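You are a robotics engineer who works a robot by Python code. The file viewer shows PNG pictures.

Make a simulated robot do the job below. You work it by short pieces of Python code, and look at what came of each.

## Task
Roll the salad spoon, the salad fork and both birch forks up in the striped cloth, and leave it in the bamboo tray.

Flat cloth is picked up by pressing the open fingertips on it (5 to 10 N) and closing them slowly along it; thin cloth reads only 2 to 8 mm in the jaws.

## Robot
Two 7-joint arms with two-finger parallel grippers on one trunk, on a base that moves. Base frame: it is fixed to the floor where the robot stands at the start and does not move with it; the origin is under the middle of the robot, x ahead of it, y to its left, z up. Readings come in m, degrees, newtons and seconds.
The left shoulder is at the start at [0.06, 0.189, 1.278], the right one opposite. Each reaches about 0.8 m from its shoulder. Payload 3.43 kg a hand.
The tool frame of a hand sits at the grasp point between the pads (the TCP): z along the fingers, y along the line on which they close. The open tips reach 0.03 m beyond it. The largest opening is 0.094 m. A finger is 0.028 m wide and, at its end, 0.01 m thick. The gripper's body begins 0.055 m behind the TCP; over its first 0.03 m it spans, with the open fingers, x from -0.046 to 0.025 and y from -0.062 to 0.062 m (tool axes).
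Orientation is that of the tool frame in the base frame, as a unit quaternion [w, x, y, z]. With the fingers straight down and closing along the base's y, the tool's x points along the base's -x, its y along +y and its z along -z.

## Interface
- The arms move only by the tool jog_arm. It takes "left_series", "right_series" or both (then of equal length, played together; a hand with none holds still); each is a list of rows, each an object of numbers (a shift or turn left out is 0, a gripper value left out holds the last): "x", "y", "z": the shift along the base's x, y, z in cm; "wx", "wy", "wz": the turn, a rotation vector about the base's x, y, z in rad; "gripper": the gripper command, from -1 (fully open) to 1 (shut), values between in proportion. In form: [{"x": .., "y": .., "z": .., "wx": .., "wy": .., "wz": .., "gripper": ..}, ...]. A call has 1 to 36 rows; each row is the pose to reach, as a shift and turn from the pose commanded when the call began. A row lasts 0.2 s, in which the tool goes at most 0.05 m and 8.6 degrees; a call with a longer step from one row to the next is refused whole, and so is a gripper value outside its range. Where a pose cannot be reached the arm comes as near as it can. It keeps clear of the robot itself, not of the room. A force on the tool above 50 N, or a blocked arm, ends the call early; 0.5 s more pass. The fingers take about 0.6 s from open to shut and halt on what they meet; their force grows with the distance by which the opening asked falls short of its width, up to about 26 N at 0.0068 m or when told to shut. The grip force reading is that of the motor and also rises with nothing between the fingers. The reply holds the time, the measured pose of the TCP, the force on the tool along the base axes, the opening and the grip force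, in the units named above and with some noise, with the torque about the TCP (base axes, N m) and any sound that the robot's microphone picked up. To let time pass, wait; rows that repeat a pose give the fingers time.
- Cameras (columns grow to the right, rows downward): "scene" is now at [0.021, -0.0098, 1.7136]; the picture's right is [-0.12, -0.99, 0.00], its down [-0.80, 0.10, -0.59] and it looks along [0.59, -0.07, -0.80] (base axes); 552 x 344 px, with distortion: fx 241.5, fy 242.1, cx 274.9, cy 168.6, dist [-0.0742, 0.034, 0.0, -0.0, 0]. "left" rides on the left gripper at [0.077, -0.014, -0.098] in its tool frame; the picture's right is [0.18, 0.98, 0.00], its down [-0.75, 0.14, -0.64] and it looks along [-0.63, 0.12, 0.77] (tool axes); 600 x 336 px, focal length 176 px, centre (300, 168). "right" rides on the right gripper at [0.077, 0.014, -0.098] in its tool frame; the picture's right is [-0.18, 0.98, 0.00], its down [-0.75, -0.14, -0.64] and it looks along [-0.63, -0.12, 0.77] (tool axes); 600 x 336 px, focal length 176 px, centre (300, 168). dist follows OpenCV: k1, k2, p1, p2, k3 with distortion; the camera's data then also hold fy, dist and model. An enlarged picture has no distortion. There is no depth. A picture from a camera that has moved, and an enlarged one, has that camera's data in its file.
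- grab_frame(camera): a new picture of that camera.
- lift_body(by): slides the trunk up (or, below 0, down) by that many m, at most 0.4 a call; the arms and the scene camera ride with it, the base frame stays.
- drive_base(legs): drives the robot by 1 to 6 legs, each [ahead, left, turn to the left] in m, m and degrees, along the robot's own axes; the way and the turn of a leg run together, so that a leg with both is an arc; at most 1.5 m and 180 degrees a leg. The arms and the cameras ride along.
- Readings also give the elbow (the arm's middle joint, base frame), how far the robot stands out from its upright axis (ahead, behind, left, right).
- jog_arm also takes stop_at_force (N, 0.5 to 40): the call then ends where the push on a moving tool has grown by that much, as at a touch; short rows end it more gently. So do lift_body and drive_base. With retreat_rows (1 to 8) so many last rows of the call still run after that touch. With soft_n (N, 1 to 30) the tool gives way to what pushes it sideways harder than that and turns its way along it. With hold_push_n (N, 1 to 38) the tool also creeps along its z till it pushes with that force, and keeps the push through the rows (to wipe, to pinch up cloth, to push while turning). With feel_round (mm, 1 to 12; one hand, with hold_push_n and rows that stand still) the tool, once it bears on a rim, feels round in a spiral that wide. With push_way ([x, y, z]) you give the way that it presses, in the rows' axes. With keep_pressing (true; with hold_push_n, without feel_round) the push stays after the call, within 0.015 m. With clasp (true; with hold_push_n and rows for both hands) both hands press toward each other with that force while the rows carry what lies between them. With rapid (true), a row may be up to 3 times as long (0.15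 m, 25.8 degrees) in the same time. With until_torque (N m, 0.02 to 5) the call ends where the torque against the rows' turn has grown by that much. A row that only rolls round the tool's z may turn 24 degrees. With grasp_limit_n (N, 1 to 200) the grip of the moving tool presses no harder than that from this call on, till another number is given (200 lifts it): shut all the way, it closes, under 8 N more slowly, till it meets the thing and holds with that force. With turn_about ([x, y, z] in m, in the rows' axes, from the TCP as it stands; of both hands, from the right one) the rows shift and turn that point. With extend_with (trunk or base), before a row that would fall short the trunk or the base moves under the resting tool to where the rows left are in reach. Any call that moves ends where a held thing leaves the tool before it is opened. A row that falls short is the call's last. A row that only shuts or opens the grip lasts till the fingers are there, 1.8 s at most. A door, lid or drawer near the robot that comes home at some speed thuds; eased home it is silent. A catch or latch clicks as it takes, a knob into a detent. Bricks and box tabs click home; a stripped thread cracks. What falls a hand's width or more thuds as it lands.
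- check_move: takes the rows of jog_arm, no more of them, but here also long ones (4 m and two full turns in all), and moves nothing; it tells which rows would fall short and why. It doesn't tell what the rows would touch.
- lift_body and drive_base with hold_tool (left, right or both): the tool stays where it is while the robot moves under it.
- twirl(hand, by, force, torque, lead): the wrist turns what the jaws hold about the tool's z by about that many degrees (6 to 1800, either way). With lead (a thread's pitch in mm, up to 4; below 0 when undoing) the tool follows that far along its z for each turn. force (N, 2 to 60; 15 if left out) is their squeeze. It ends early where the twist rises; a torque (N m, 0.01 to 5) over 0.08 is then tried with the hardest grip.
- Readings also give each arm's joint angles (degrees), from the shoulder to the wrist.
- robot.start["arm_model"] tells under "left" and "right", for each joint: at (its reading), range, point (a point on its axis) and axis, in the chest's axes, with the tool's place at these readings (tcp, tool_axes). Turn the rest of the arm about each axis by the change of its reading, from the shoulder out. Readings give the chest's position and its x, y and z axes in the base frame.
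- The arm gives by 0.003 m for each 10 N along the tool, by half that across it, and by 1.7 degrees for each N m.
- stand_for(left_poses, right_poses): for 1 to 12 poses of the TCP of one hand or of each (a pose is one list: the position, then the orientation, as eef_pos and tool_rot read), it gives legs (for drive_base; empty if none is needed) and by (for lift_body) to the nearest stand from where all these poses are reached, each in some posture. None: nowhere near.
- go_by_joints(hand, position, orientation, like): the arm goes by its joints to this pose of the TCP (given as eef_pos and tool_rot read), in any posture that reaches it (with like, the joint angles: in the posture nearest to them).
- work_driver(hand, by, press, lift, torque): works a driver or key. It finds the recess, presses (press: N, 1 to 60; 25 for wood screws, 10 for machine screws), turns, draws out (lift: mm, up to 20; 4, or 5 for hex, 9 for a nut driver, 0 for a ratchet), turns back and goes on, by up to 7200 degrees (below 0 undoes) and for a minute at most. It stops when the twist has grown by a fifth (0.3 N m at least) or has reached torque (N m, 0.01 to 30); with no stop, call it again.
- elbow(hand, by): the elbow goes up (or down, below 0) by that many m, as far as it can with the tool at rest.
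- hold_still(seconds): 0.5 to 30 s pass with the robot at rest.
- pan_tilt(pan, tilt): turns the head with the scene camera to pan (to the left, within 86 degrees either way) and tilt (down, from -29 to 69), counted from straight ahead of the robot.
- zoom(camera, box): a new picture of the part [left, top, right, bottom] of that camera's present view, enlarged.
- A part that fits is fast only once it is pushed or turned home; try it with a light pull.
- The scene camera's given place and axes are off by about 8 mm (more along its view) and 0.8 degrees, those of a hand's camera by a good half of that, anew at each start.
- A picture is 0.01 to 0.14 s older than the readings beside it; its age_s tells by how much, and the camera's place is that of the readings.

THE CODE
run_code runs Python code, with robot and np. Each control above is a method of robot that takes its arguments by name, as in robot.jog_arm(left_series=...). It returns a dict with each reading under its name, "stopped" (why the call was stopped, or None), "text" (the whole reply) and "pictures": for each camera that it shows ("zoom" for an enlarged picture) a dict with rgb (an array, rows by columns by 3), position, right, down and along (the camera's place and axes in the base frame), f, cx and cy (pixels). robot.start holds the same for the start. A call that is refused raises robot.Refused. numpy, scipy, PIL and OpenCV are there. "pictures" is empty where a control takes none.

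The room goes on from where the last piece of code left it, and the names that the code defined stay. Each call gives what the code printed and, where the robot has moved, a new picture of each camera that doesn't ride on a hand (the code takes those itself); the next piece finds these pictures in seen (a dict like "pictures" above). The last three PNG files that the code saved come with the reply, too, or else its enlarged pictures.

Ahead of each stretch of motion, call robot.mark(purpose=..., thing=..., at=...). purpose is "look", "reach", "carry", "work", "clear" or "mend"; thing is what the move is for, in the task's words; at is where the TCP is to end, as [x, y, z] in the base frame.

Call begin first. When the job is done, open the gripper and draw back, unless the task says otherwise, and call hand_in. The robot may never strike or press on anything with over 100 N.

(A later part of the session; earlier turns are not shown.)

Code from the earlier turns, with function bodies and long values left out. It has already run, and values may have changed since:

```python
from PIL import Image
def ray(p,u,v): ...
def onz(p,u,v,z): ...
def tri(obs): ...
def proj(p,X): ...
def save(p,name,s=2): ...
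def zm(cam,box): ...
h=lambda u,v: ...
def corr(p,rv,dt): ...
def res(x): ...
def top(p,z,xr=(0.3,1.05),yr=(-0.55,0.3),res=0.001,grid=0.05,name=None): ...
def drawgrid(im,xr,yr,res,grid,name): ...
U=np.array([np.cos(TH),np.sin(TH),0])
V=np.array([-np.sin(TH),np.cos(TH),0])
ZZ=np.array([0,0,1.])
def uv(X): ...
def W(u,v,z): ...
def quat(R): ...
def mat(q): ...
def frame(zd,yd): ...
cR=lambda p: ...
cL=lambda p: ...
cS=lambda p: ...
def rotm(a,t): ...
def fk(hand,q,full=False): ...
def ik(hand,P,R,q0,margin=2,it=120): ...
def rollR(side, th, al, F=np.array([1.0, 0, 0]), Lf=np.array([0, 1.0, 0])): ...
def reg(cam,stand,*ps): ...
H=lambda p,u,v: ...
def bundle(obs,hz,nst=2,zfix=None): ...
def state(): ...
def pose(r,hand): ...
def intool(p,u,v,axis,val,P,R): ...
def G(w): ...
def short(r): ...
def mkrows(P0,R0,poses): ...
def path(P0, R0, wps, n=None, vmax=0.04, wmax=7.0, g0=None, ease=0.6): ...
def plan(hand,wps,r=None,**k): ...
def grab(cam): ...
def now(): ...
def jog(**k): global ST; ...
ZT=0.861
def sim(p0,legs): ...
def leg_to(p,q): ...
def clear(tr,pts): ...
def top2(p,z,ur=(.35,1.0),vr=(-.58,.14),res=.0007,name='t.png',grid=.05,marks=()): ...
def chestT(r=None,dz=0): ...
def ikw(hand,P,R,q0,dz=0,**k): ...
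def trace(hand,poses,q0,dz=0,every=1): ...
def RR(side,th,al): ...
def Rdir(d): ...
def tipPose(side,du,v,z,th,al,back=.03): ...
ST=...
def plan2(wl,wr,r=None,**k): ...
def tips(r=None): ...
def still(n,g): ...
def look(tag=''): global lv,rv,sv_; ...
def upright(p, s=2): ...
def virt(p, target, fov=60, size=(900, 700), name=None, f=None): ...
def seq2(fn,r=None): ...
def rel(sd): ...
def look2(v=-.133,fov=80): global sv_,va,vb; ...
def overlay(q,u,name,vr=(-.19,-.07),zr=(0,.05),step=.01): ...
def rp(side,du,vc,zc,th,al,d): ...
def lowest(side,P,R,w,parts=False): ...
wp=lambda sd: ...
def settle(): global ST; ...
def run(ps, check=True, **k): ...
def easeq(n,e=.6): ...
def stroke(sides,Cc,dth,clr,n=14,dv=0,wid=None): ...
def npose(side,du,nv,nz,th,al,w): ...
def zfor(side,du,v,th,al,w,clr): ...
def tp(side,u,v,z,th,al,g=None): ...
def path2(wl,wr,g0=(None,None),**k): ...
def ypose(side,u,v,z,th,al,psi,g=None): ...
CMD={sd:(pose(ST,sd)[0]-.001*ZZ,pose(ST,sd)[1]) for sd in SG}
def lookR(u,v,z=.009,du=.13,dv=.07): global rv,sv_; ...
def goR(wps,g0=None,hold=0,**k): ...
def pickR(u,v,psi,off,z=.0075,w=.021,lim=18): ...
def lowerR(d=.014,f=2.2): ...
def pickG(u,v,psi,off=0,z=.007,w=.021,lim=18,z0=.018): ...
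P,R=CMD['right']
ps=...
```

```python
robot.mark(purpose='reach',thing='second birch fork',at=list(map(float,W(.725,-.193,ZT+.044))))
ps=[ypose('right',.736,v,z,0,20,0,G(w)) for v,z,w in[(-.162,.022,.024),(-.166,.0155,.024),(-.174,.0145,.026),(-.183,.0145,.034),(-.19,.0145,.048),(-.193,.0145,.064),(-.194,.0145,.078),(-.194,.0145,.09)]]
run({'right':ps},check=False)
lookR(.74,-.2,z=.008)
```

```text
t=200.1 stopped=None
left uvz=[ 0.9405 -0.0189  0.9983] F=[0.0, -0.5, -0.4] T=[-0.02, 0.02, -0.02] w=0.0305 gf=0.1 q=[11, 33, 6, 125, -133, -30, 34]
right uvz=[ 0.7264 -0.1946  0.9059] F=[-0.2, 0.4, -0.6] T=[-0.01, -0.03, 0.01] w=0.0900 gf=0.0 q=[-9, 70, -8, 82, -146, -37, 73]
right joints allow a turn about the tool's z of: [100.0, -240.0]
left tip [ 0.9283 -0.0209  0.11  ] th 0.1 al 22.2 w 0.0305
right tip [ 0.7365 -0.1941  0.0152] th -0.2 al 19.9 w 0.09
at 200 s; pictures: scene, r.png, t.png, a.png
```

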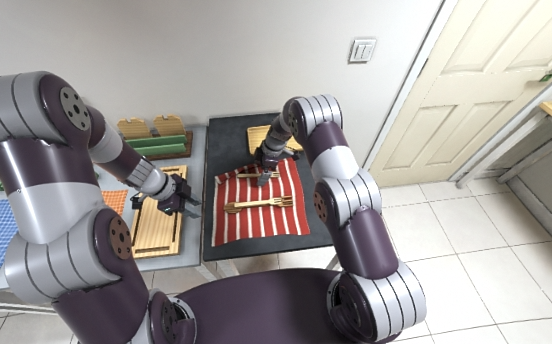

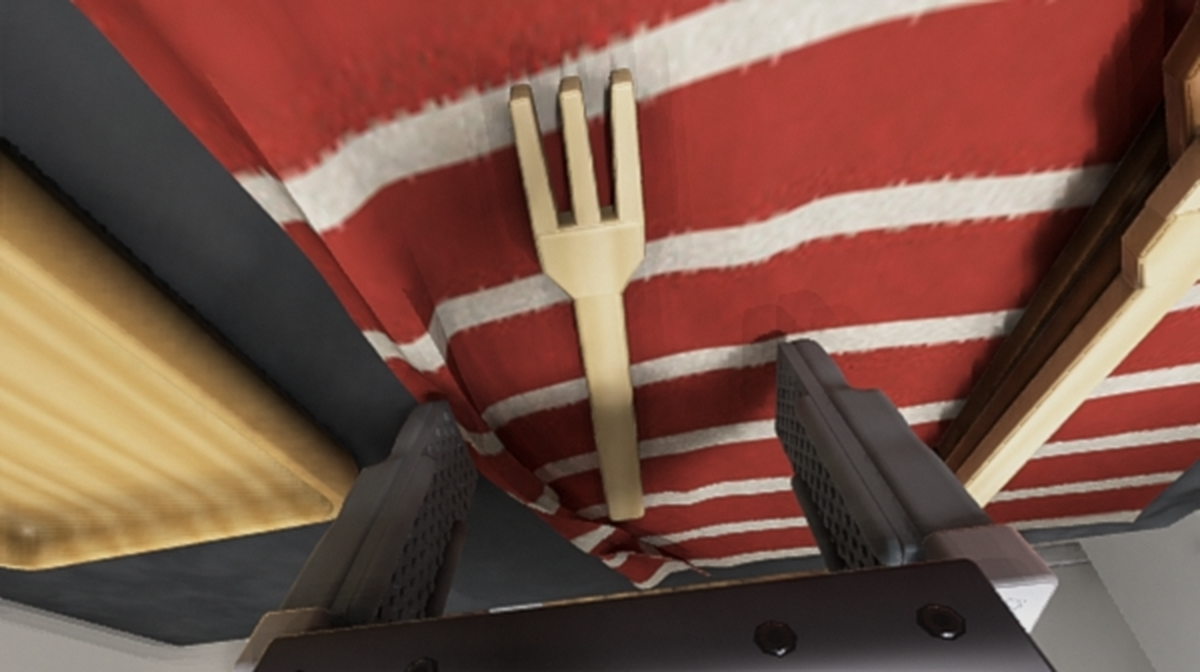

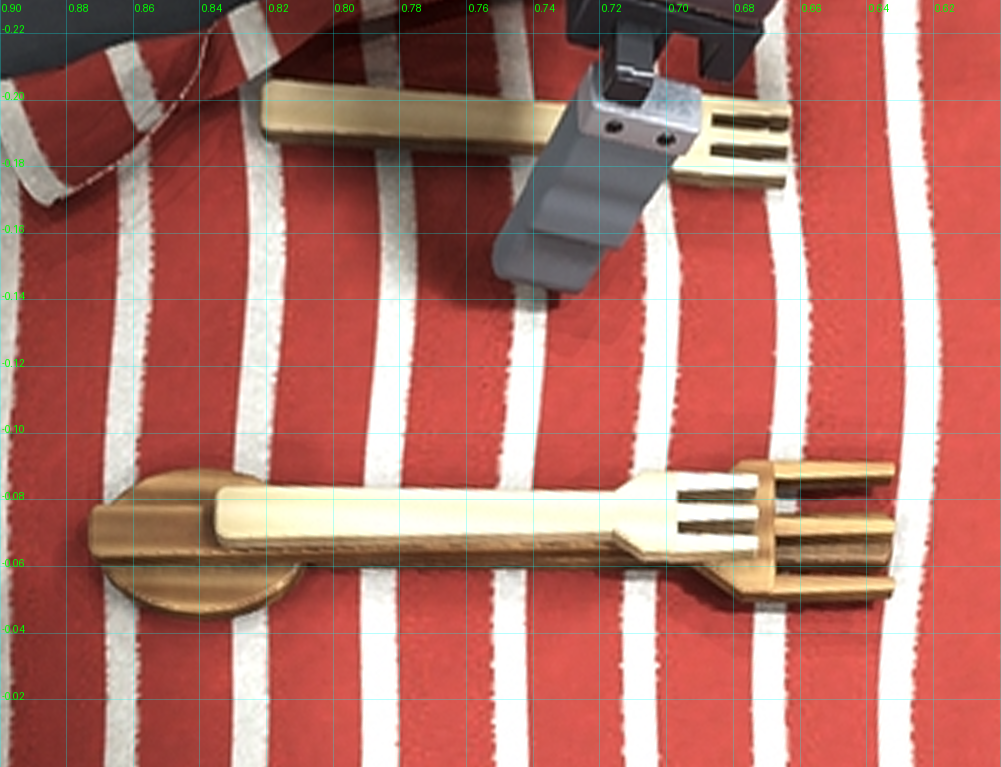

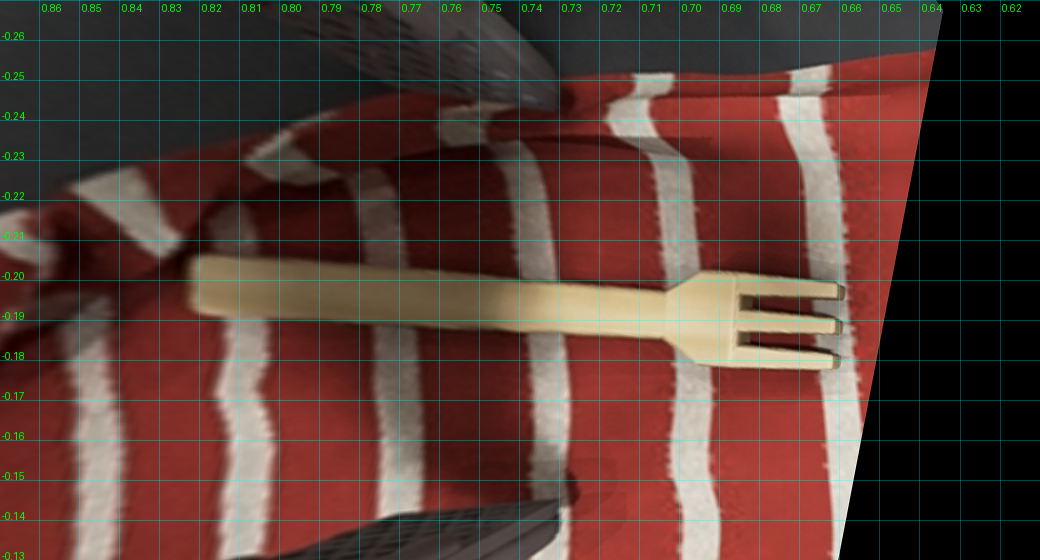

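```python
robot.mark(purpose='reach',thing='second birch fork',at=list(map(float,W(.726,-.193,ZT+.035))))
ps=[ypose('right',.736,v,z,0,20,psi,G(w)) for v,z,w,psi in[(-.194,.021,.085,-1),(-.1937,.023,.06,-2.5),(-.1935,.021,.035,-3.7),(-.1935,.019,.023,-3.7)]]
run({'right':ps},check=False)
print(pickG(.736,-.1937,-3.7,z=.0072,w=.023,lim=14,z0=.017))
lookR(.74,-.19,z=.008)
```

```text
t=201.7 stopped=None
left uvz=[ 0.9406 -0.0188  0.9983] F=[-0.7, -0.3, 0.4] T=[-0.01, 0.03, -0.03] w=0.0305 gf=0.0 q=[11, 33, 6, 125, -133, -30, 34]
right uvz=[ 0.7244 -0.193   0.9082] F=[0.5, 0.8, -0.4] T=[-0.01, 0.0, 0.0] w=0.0564 gf=0.1 q=[-9, 68, -7, 84, -145, -35, 75]
right joints allow a turn about the tool's z of: [90.0, -240.0]
left tip [ 0.9283 -0.0208  0.11  ] th 0.1 al 22.2 w 0.0305
right tip [ 0.7357 -0.1925  0.0194] th 1.1 al 19.7 w 0.0564
t=203.9 stopped=None
left uvz=[ 0.9406 -0.0188  0.9983] F=[0.8, -0.2, -1.3] T=[0.02, -0.02, 0.01] w=0.0305 gf=0.1 q=[11, 33, 6, 125, -133, -30, 34]
right uvz=[ 0.7247 -0.1922  0.8977] F=[0.3, 0.5, -0.3] T=[-0.02, -0.01, -0.01] w=0.0233 gf=0.0 q=[-9, 70, -6, 83, -144, -34, 74]
right joints allow a turn about the tool's z of: [90.0, -240.0]
left tip [ 0.9284 -0.0209  0.11  ] th 0.1 al 22.2 w 0.0305
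right tip [ 0.735  -0.1913  0.0069] th 1.1 al 19.8 w 0.0233
t=205.2 stopped=None
left uvz=[ 0.9405 -0.0189  0.9983] F=[-0.4, -0.4, 0.7] T=[0.02, -0.01, -0.01] w=0.0305 gf=0.1 q=[11, 33, 6, 125, -133, -30, 34]
right uvz=[ 0.7249 -0.1922  0.8979] F=[-0.2, -0.5, 0.4] T=[0.0, -0.03, 0.0] w=0.0122 gf=14.7 q=[-9, 70, -6, 83, -145, -35, 74]
right joints allow a turn about the tool's z of: [90.0, -240.0]
left tip [ 0.9284 -0.0208  0.11  ] th 0.1 al 22.2 w 0.0305
right tip [ 0.7355 -0.1931  0.0078] th 0.9 al 20.0 w 0.0122
True
at 205 s; pictures: scene, r.png, t.png, a.png
```

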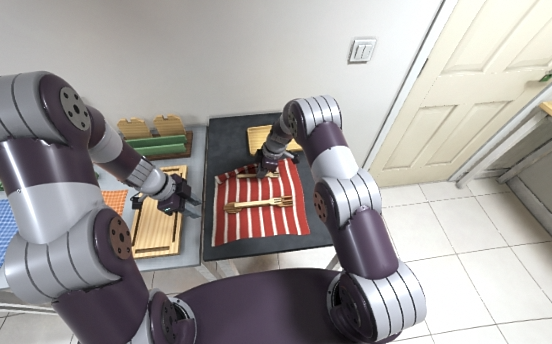

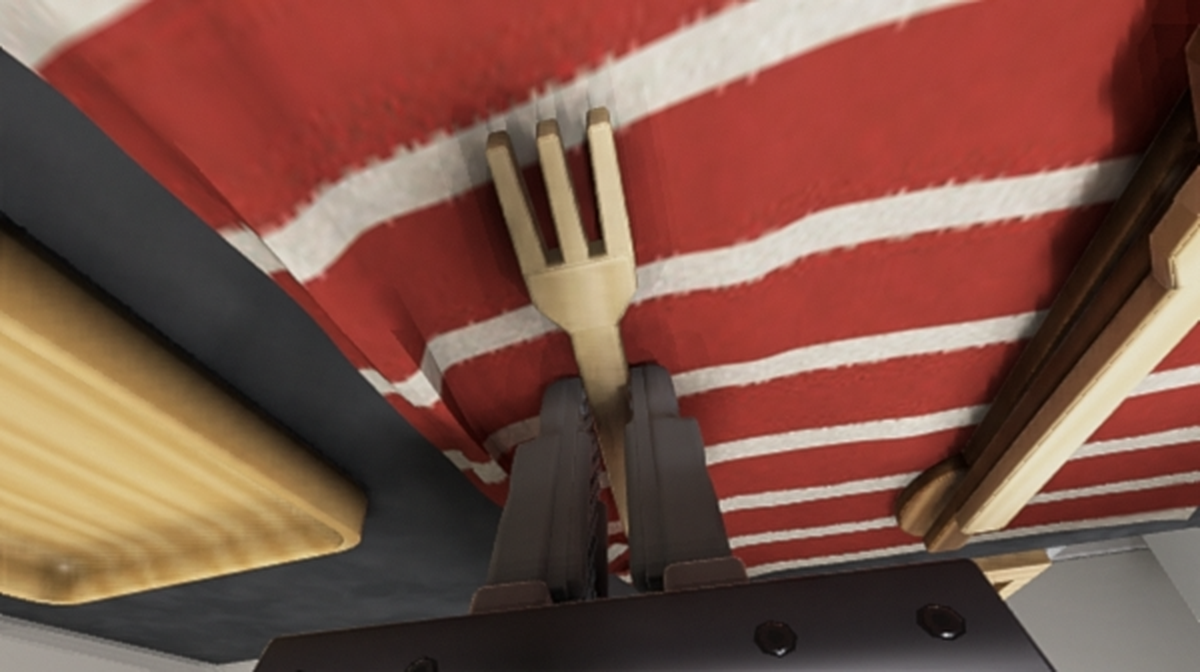

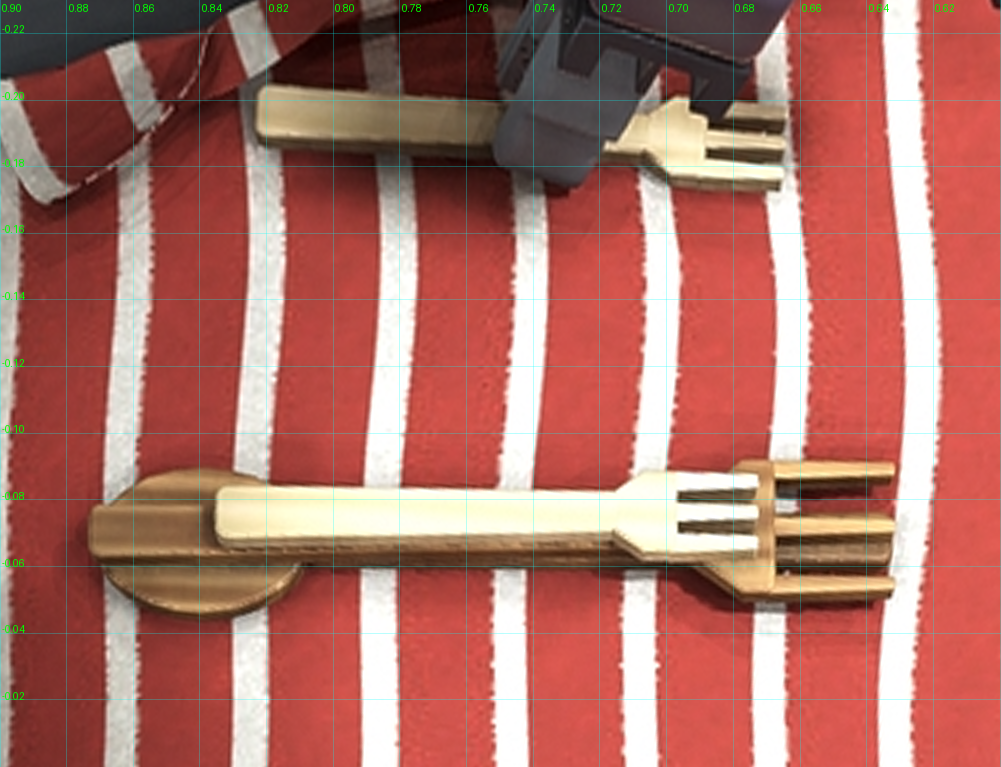

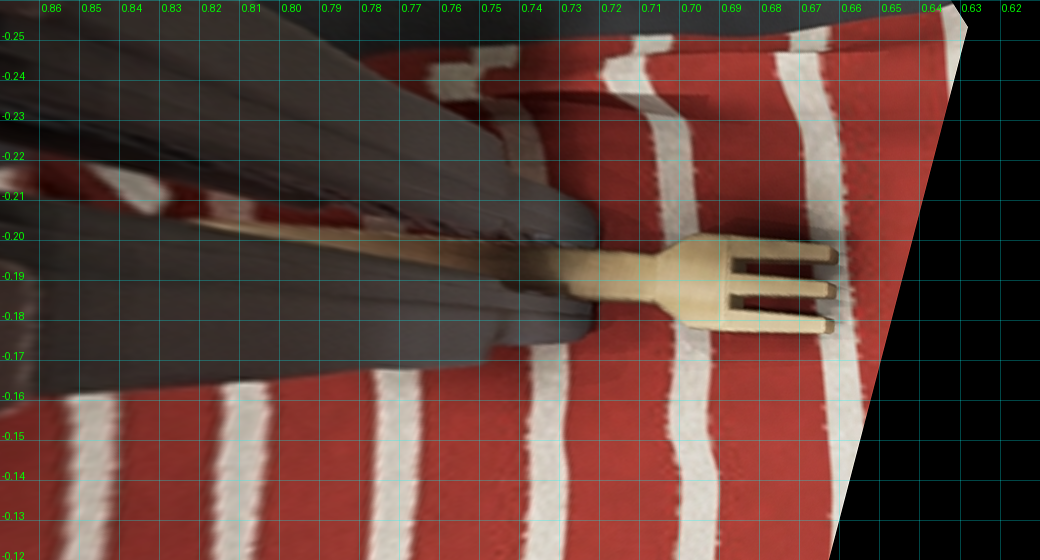

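```python
robot.mark(purpose='carry',thing='second birch fork',at=list(map(float,W(.739,-.070,ZT+.06))))
ps=goR([ypose('right',.736,-.19,.025,0,20,-3.7),ypose('right',.742,-.135,.05,0,20,-2),ypose('right',.749,-.075,.048,0,20,0),ypose('right',.7495,-.0695,.038,0,20,0)],vmax=.025,hold=1)
run({'right':ps})
lookR(.75,-.075,z=.026)
```

```text
t=207.0 stopped=None
left uvz=[ 0.9406 -0.0191  0.9982] F=[-0.1, 0.0, 0.2] T=[-0.01, 0.01, -0.05] w=0.0305 gf=0.0 q=[11, 33, 6, 125, -133, -30, 34]
right uvz=[ 0.7405 -0.0688  0.9274] F=[0.5, 0.4, -0.3] T=[0.0, 0.02, 0.05] w=0.0122 gf=14.1 q=[-14, 48, 6, 111, -116, -21, 45]
right joints allow a turn about the tool's z of: [130.0, -250.0]
left tip [ 0.9284 -0.0211  0.1098] th 0.1 al 22.2 w 0.0305
right tip [ 0.7497 -0.0678  0.0369] th 0.1 al 19.7 w 0.0122
at 207 s; pictures: scene, r.png, t.png, a.png
```

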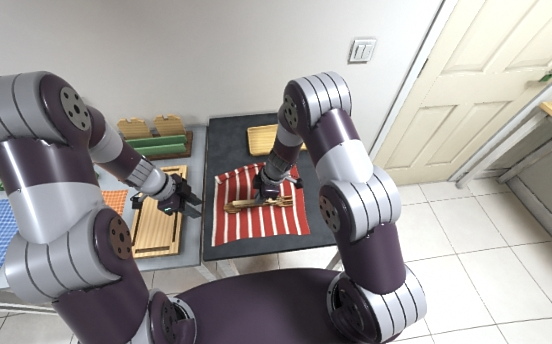

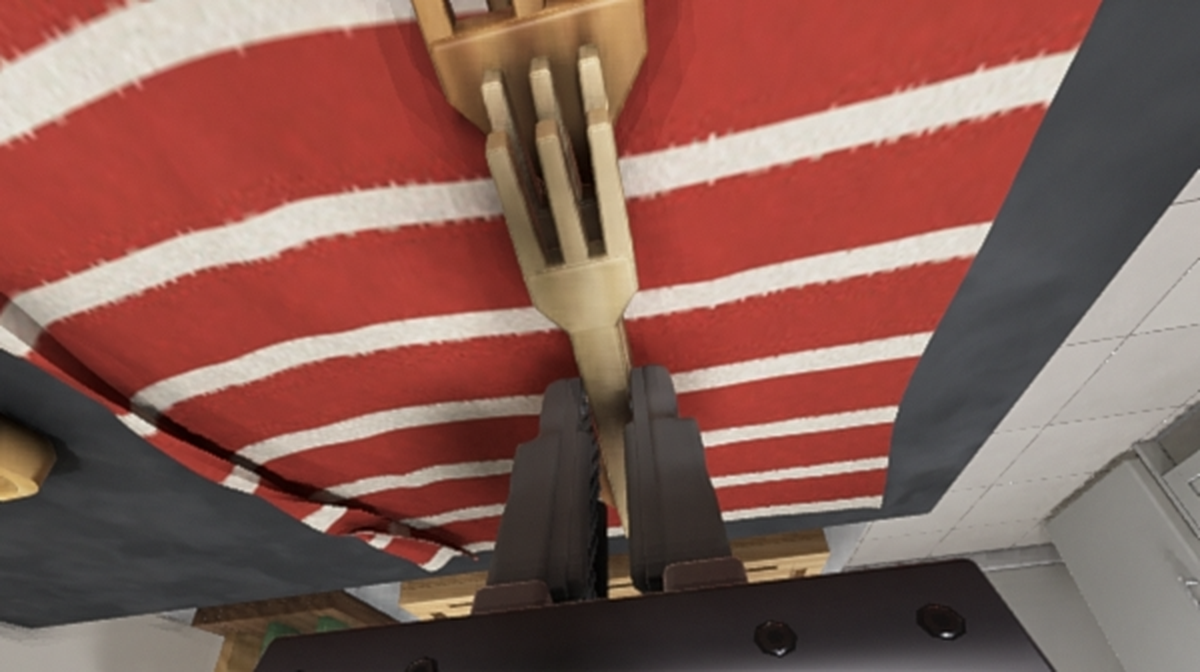

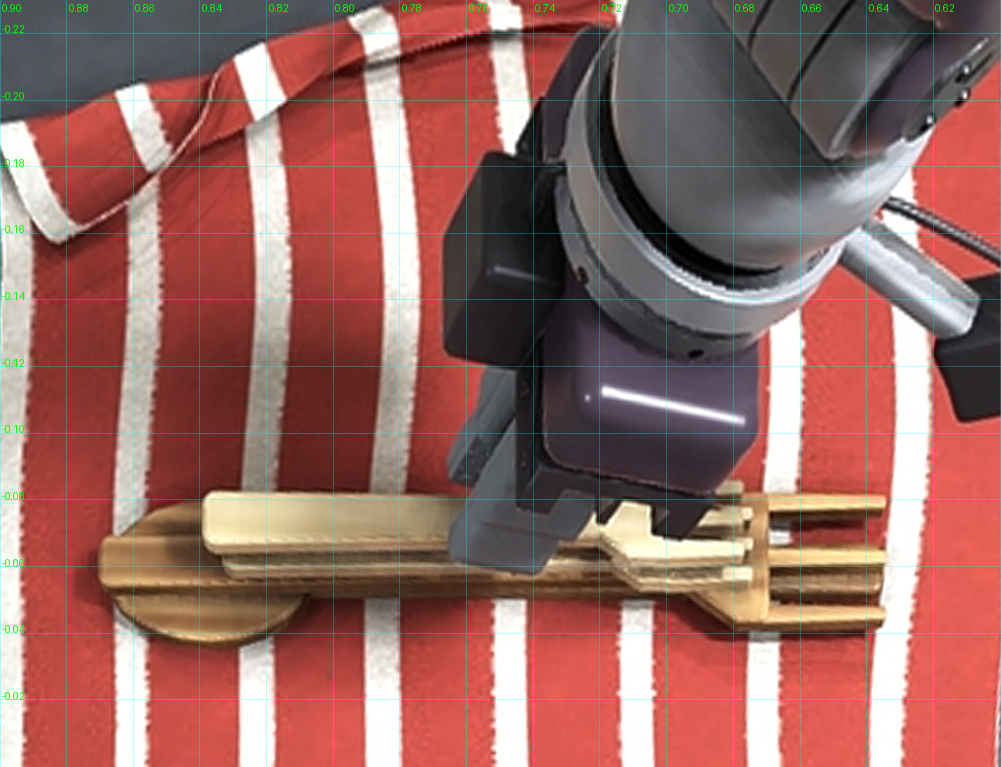

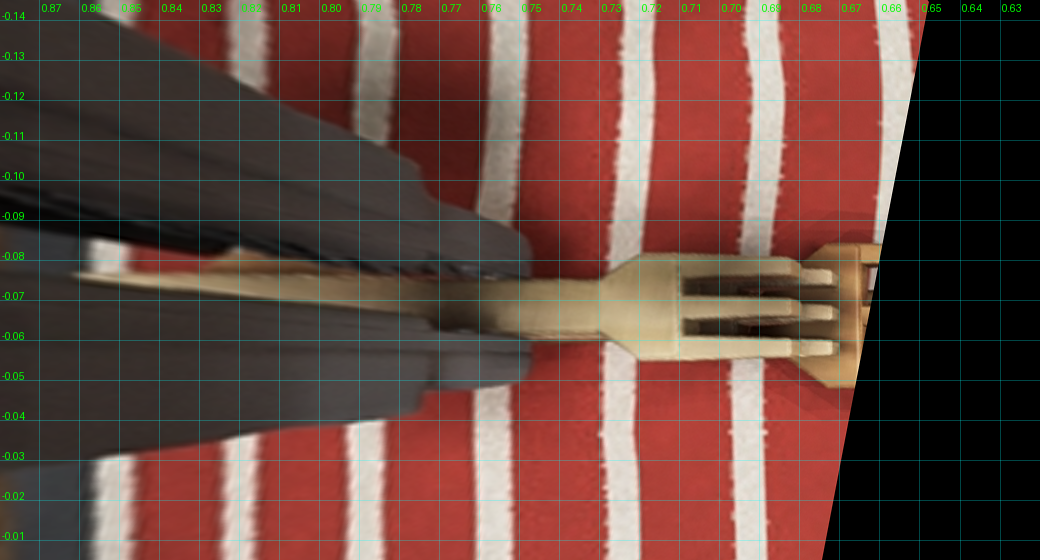

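```python
P,R=CMD['right']
run({'right':[(P-(.001*V+.002*U)*min(1,dz/.004)-dz*ZZ,R,None) for dz in (.002,.004,.006,.008,.0095)]},stop_at_force=2.0,check=False)
if ST['stopped']:CMD['right']=(pose(ST,'right')[0],R)
rv=zm('right',[130,0,470,230]);save(rv,'r.png');sv_=zm('scene',[195,140,325,250])
top2(cS(sv_),ZT+.002,ur=(.56,.95),vr=(-.3,.1),res=.0004,name='t.png',grid=.02)
lv=grab('left');top2(cL(lv),ZT+.002,ur=(.56,.95),vr=(-.3,.1),res=.0004,name='a.png',grid=.02)
```

```text
t=208.5 stopped=stopped in row 5 (right hand): the force on the tool changed by as much as was asked; the commanded pose now lies on the row's line, as far along as the tool got
left uvz=[ 0.9405 -0.0189  0.9982] F=[-0.4, 0.2, 0.4] T=[0.0, -0.01, 0.03] w=0.0305 gf=0.1 q=[11, 33, 6, 125, -133, -30, 34]
right uvz=[ 0.7374 -0.07    0.9207] F=[-0.3, -0.9, 1.1] T=[-0.03, -0.03, -0.03] w=0.0122 gf=14.5 q=[-14, 48, 7, 110, -115, -21, 43]
right joints allow a turn about the tool's z of: [130.0, -250.0]
stopped in row 5 (right hand): the force on the tool changed by as much as was asked; the commanded pose now lies on the row's line, as far along as the tool got
left tip [ 0.9284 -0.0208  0.11  ] th 0.1 al 22.2 w 0.0305
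right tip [ 0.7465 -0.068   0.0309] th 0.1 al 19.7 w 0.0122
at 209 s; pictures: scene, r.png, t.png, a.png
```

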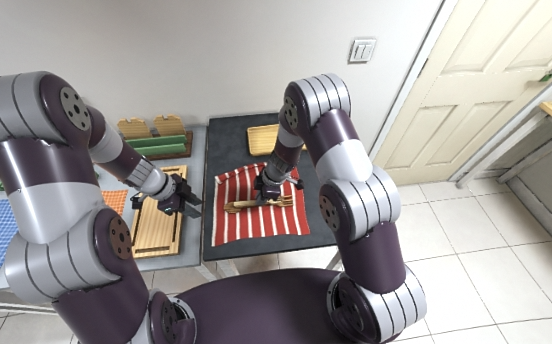

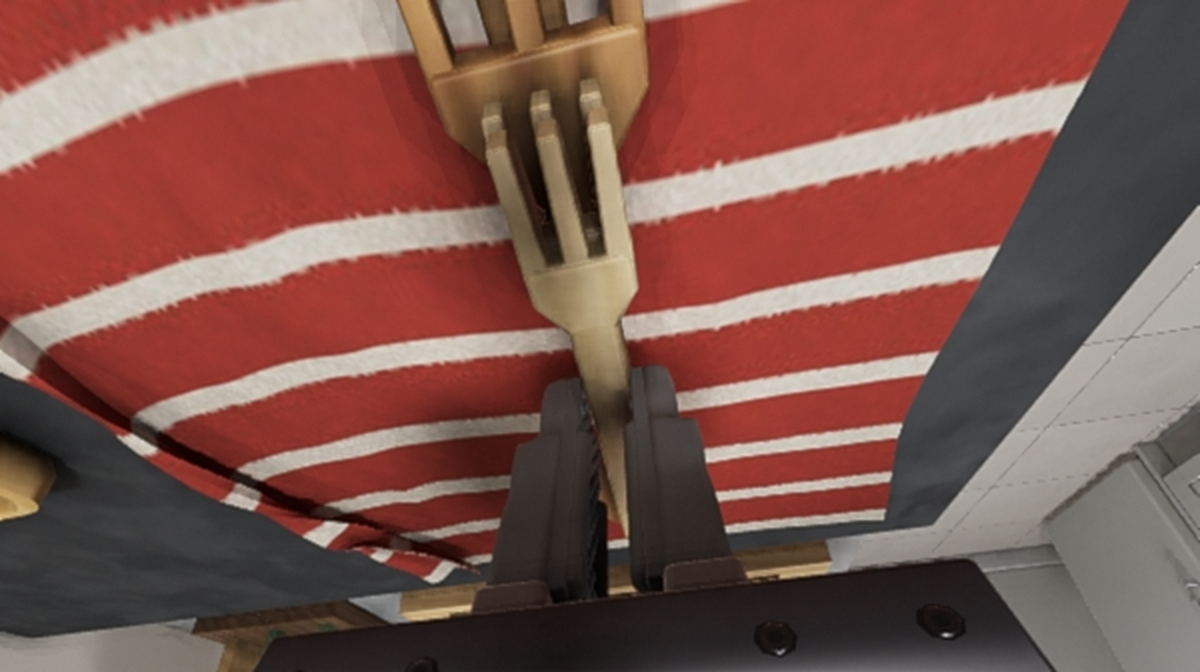

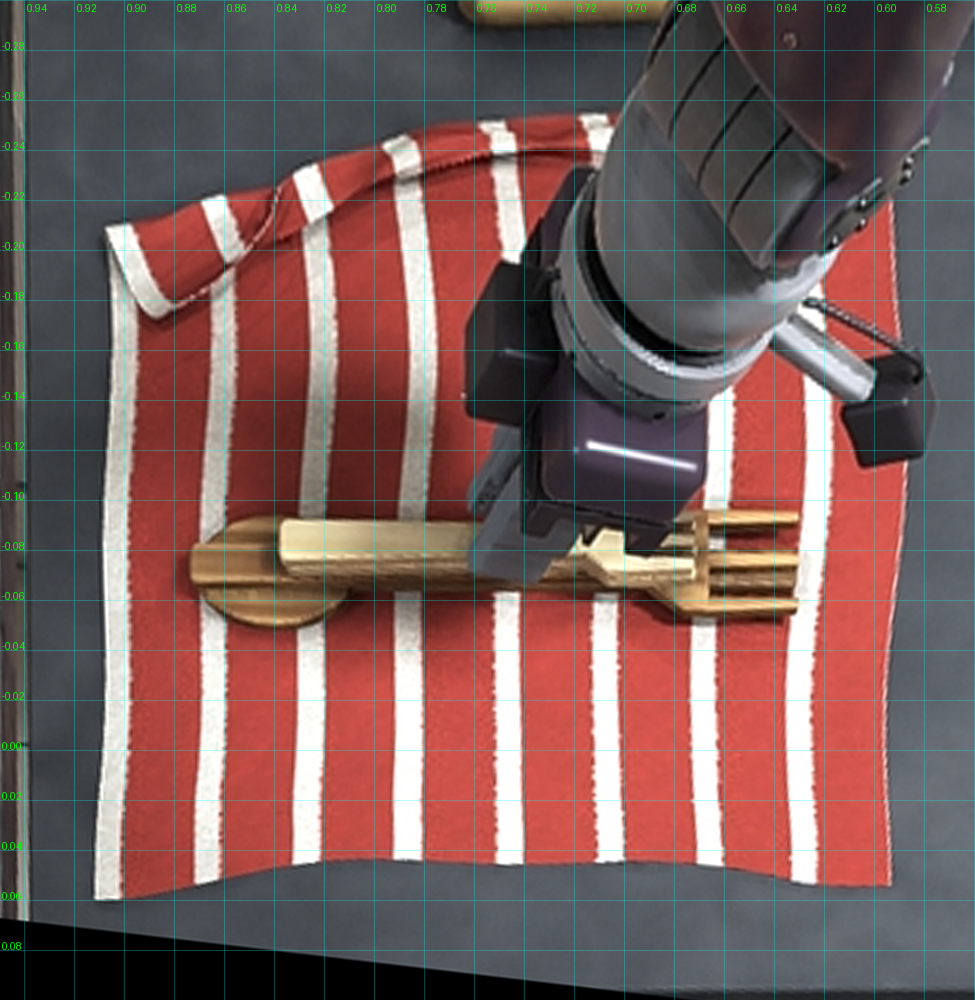

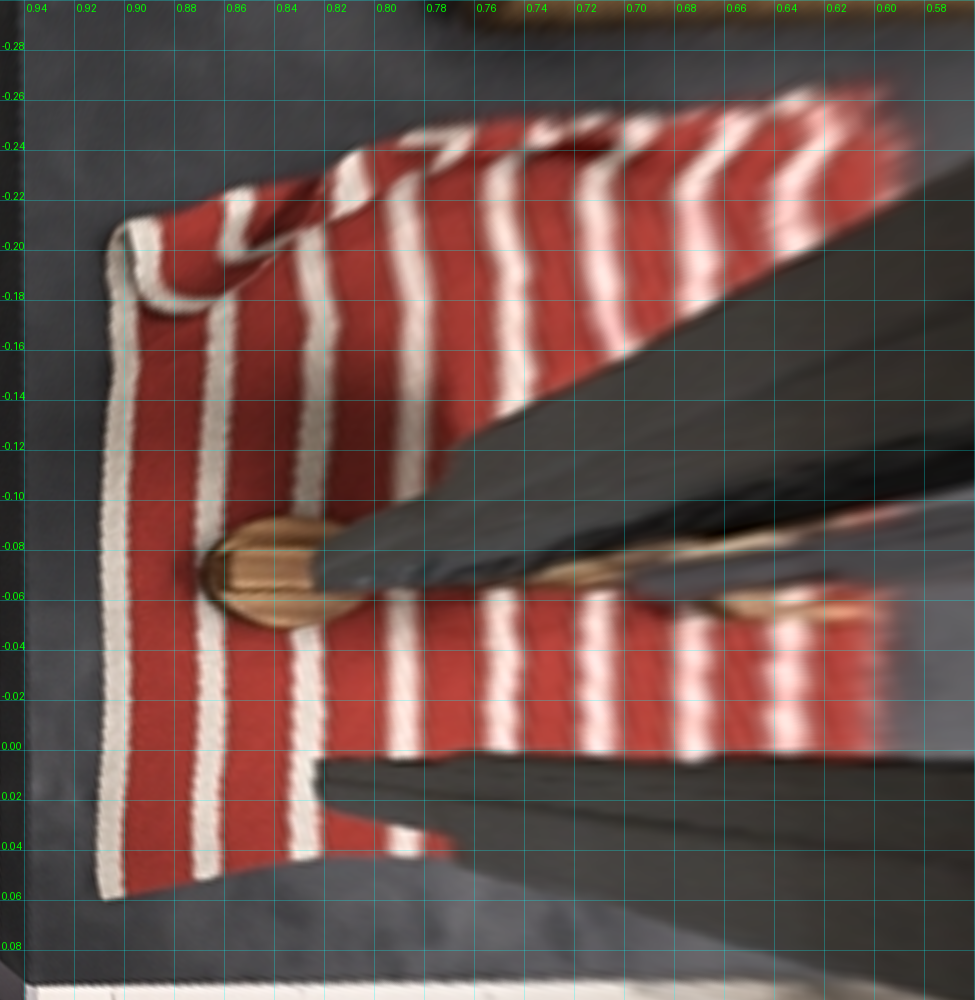

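```python
robot.mark(purpose='clear',thing='second birch fork',at=list(map(float,W(.737,-.069,ZT+.08))))
P,R=CMD['right']
run({'right':[(P,R,G(.019)),(P,R,G(.028))]},check=False)
robot.mark(purpose='reach',thing='near edge of the striped cloth',at=list(map(float,W(.644,.027,ZT+.045))))
wr=[tp('right',.746,-.069,.052,0,20,G(.03)),tp('right',.71,-.02,.062,0,18,G(.034)),tp('right',.655,.025,.035,0,16,G(.034)),tp('right',.652,.027,.014,0,16,G(.034))]
wl=[tp('left',.87,.02,.05,0,17,G(.034)),tp('left',.852,.027,.014,0,16,G(.034))]
ps=path2(wl,wr,g0=(G(.0305),G(.028)),vmax=.025)
for sd in ps: ps[sd].append(ps[sd][-1])
run(ps)
def lookE(v,z=.002,dv=.06):
    global lv,rv,sv_
    lv=grab('left');rv=grab('right');sv_=zm('scene',[195,140,325,250]);save(sv_,'s.png')
    a=top2(cL(zm('left',[130,0,470,230])),ZT+z,ur=(.76,.94),vr=(v-dv,v+dv),res=.0003,name=None,grid=.01)
    b=top2(cR(zm('right',[130,0,470,230])),ZT+z,ur=(.565,.745),vr=(v-dv,v+dv),res=.0003,name=None,grid=.01)
    Image.fromarray(np.hstack([np.array(a),np.array(b)])).save('a.png')
lookE(.02)
```

```text
t=209.7 stopped=None
left uvz=[ 0.9405 -0.0189  0.9983] F=[-0.4, 0.3, -1.0] T=[0.04, -0.02, 0.0] w=0.0305 gf=0.1 q=[11, 33, 6, 125, -133, -30, 34]
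right uvz=[ 0.7372 -0.0701  0.9203] F=[-0.1, -0.4, 0.3] T=[0.01, 0.02, 0.0] w=0.0282 gf=0.0 q=[-14, 49, 7, 110, -116, -21, 43]
right joints allow a turn about the tool's z of: [130.0, -250.0]
left tip [ 0.9284 -0.0208  0.11  ] th 0.1 al 22.2 w 0.0305
right tip [ 0.7464 -0.068   0.0305] th -0.0 al 19.6 w 0.0282
t=212.6 stopped=None
left uvz=[0.86   0.0278 0.9015] F=[1.0, 0.4, 0.4] T=[-0.02, 0.0, -0.01] w=0.0347 gf=0.1 q=[-8, 29, 38, 113, -83, -16, -1]
right uvz=[0.6451 0.0247 0.9035] F=[0.0, 0.4, -0.7] T=[0.01, -0.01, 0.04] w=0.0337 gf=0.1 q=[-3, 27, 39, 114, -86, -16, 0]
left joints allow a turn about the tool's z of: [230.0, -190.0]
right joints allow a turn about the tool's z of: [190.0, -230.0]
left tip [0.8507 0.0263 0.0137] th 0.1 al 16.5 w 0.0347
right tip [0.6534 0.0239 0.0144] th -0.0 al 16.0 w 0.0337
at 213 s; pictures: scene, s.png, a.png
```

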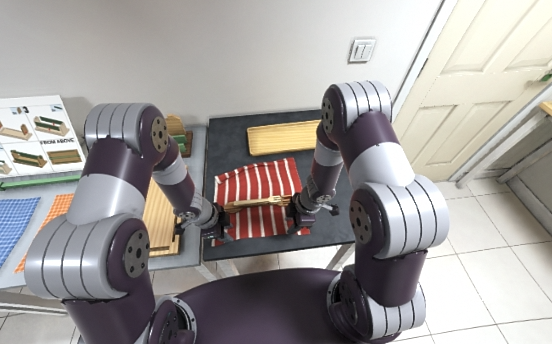

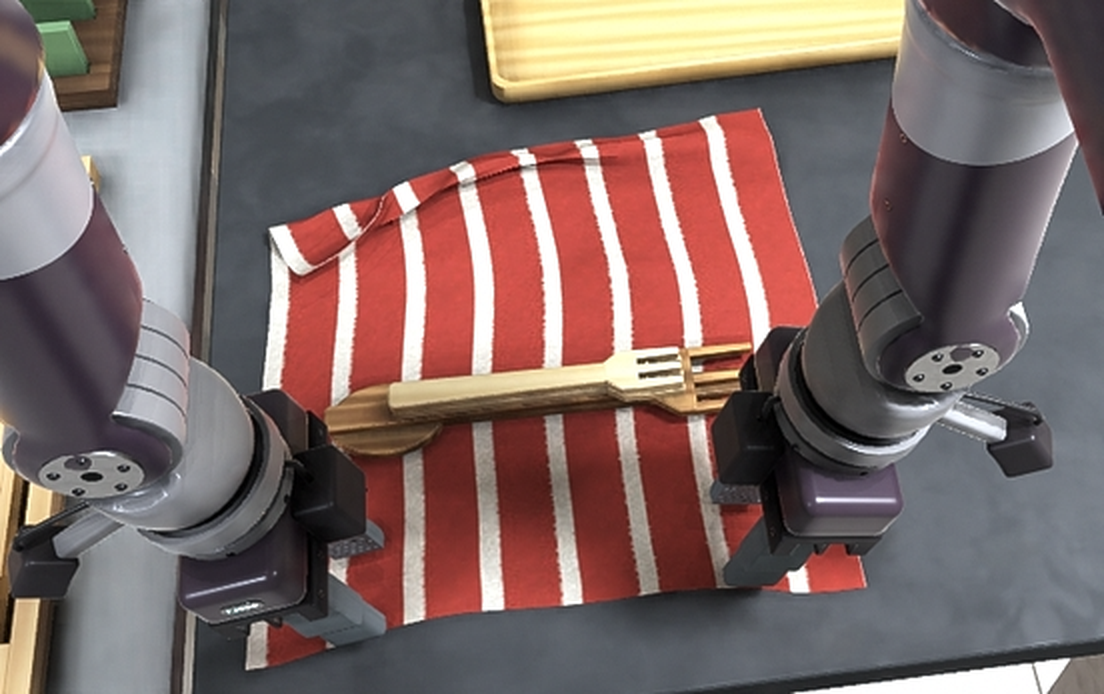

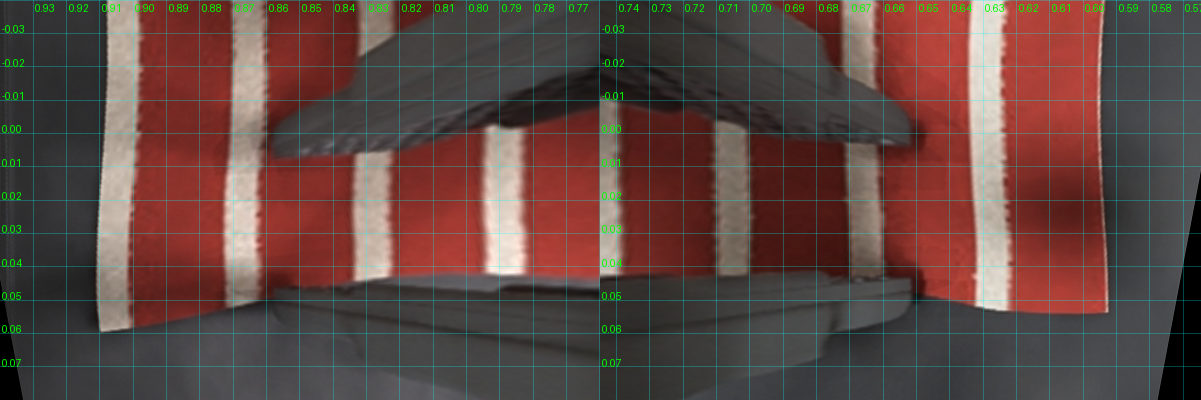

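```python
arc1=[(.011,.012,0,16),(.006,.021,-2,16),(-.006,.038,-8,17),(-.03,.054,-16,18),(-.055,.057,-24,19),(-.073,.051,-30,20),(-.085,.041,-35,20)]
def arcps(arc,du,**k):
    return path2([(*tipPose('left',du,*a),None) for a in arc],[(*tipPose('right',du,*a),None) for a in arc],**k)
ps=arcps(arc1,.101,vmax=.012,wmax=4)
print(len(ps['left']),robot.check_move(**{sd+'_series':mkrows(*CMD[sd],p) for sd,p in ps.items()})['text'])
def pinch(vs,dus,w0=.034,sgn=-1,z=.009,n=9):
    # vs: centre v per side; hand shifts by sgn*(w0-w)/2 so that the finger toward the pile stays
    ps={}
    for sd in vs:
        L=[(*tipPose(sd,dus[sd],vs[sd],z,0,16),G(w0))]*5
        for w in np.linspace(w0,.002,n+1)[1:]:
            L.append((*tipPose(sd,dus[sd],vs[sd]+sgn*(w0-max(w,.006))/2,z,0,16),G(w)))
        L+= [(*L[-1][:2],1)]*2
        ps[sd]=L
    run(ps,check=False,hold_push_n=7,push_way=[0,0,-1],grasp_limit_n=200)
    for sd in vs:CMD[sd]=pose(ST,sd)
robot.mark(purpose='reach',thing='near edge of the striped cloth',at=list(map(float,W(.644,.013,ZT+.034))))
pinch({'left':.027,'right':.028},{'left':.1,'right':.1})
look2(v=.01,fov=70)
```

```text
15 every row is in reach
t=220.8 stopped=None
left uvz=[0.8586 0.0134 0.8942] F=[-0.4, 0.6, 7.9] T=[0.0, -0.01, -0.03] w=0.0028 gf=3.1 q=[-7, 34, 34, 112, -86, -16, 2]
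right uvz=[0.648  0.0116 0.894 ] F=[1.7, 1.1, 7.5] T=[0.04, -0.02, -0.04] w=0.0021 gf=5.5 q=[-3, 33, 35, 112, -89, -16, 3]
left joints allow a turn about the tool's z of: [230.0, -190.0]
right joints allow a turn about the tool's z of: [190.0, -230.0]
left tip [0.851  0.0121 0.0049] th 0.1 al 16.4 w 0.0028
right tip [0.6554 0.0127 0.0038] th -0.4 al 16.0 w 0.0021
at 221 s; pictures: scene, l.png, r.png, s.png
```

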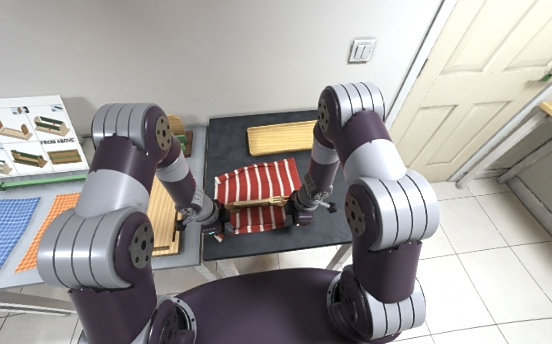

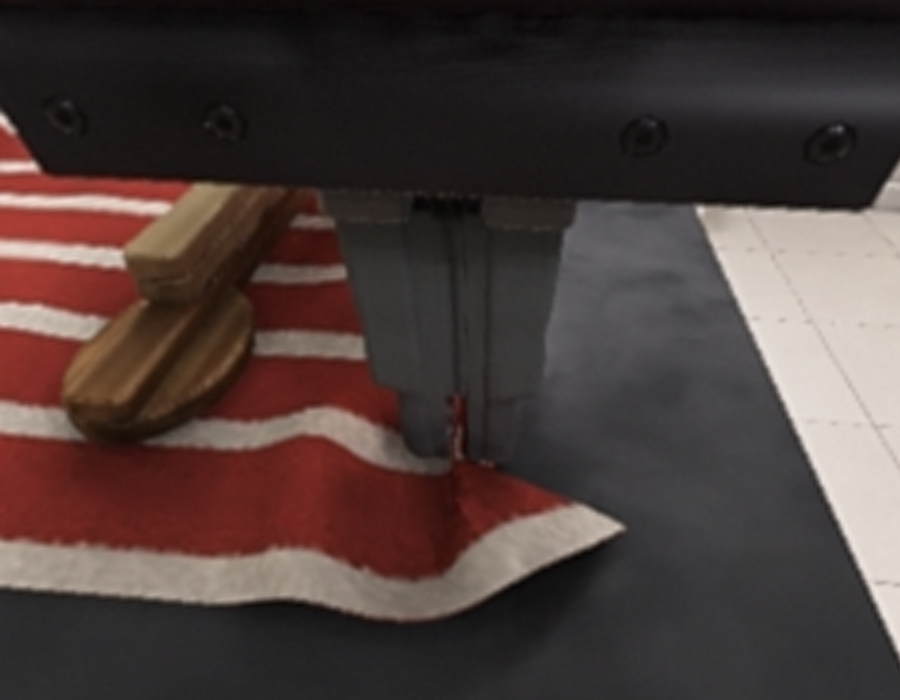

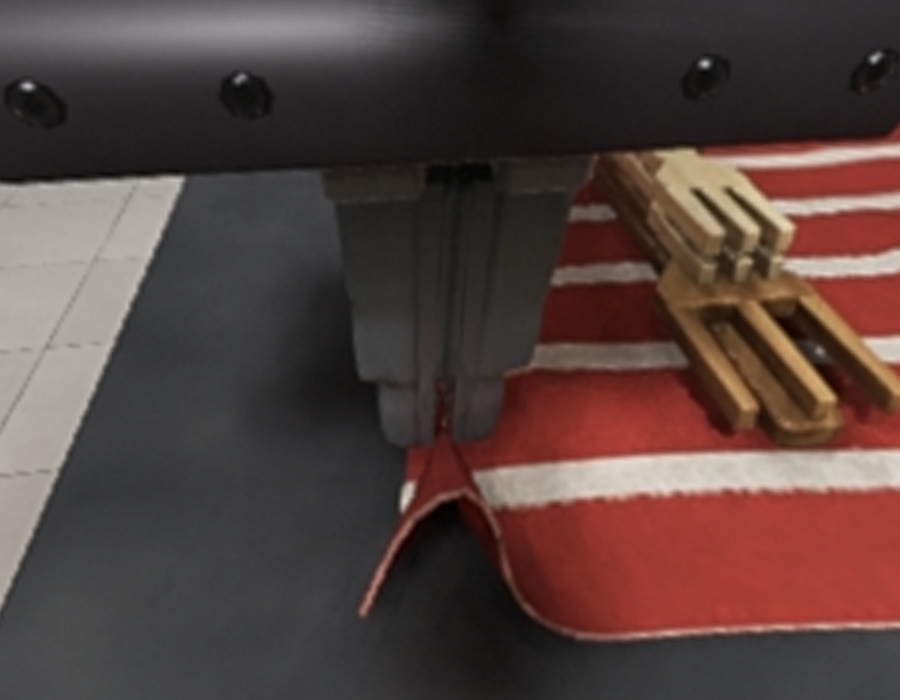

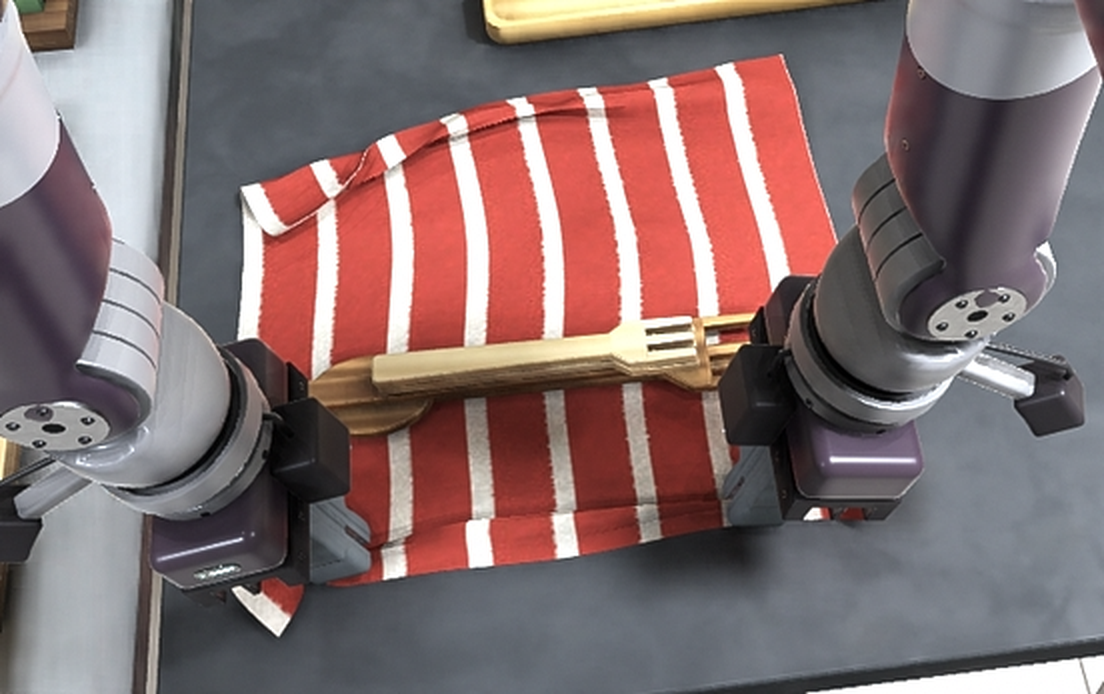

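```python
robot.mark(purpose='work',thing='striped cloth: first turn over the cutlery',at=list(map(float,W(.642,-.1,ZT+.064))))
def arc2(arc,dl,dr,**k):
    return path2([(*tipPose('left',dl,*a),None) for a in arc],[(*tipPose('right',dr,*a),None) for a in arc],**k)
run(arc2(arc1[:5],.1,.098,vmax=.012,wmax=4))
look2(v=-.06,fov=70)
```

```text
t=223.3 stopped=None
left uvz=[ 0.8613 -0.0651  0.9403] F=[-1.8, -0.6, -0.6] T=[-0.04, 0.05, 0.02] w=0.0016 gf=26.2 q=[-4, 61, -8, 99, -155, -53, 77]
right uvz=[ 0.6432 -0.0673  0.9418] F=[2.8, -0.1, -0.5] T=[0.05, -0.04, 0.0] w=0.0020 gf=5.5 q=[0, 60, -7, 101, -156, -52, 75]
left joints allow a turn about the tool's z of: [250.0, -90.0]
right joints allow a turn about the tool's z of: [90.0, -240.0]
left tip [ 0.8525 -0.0577  0.0546] th -24.0 al 18.7 w 0.0016
right tip [ 0.6527 -0.0565  0.053 ] th -23.7 al 19.1 w 0.002
at 223 s; pictures: scene, l.png, r.png, s.png
```

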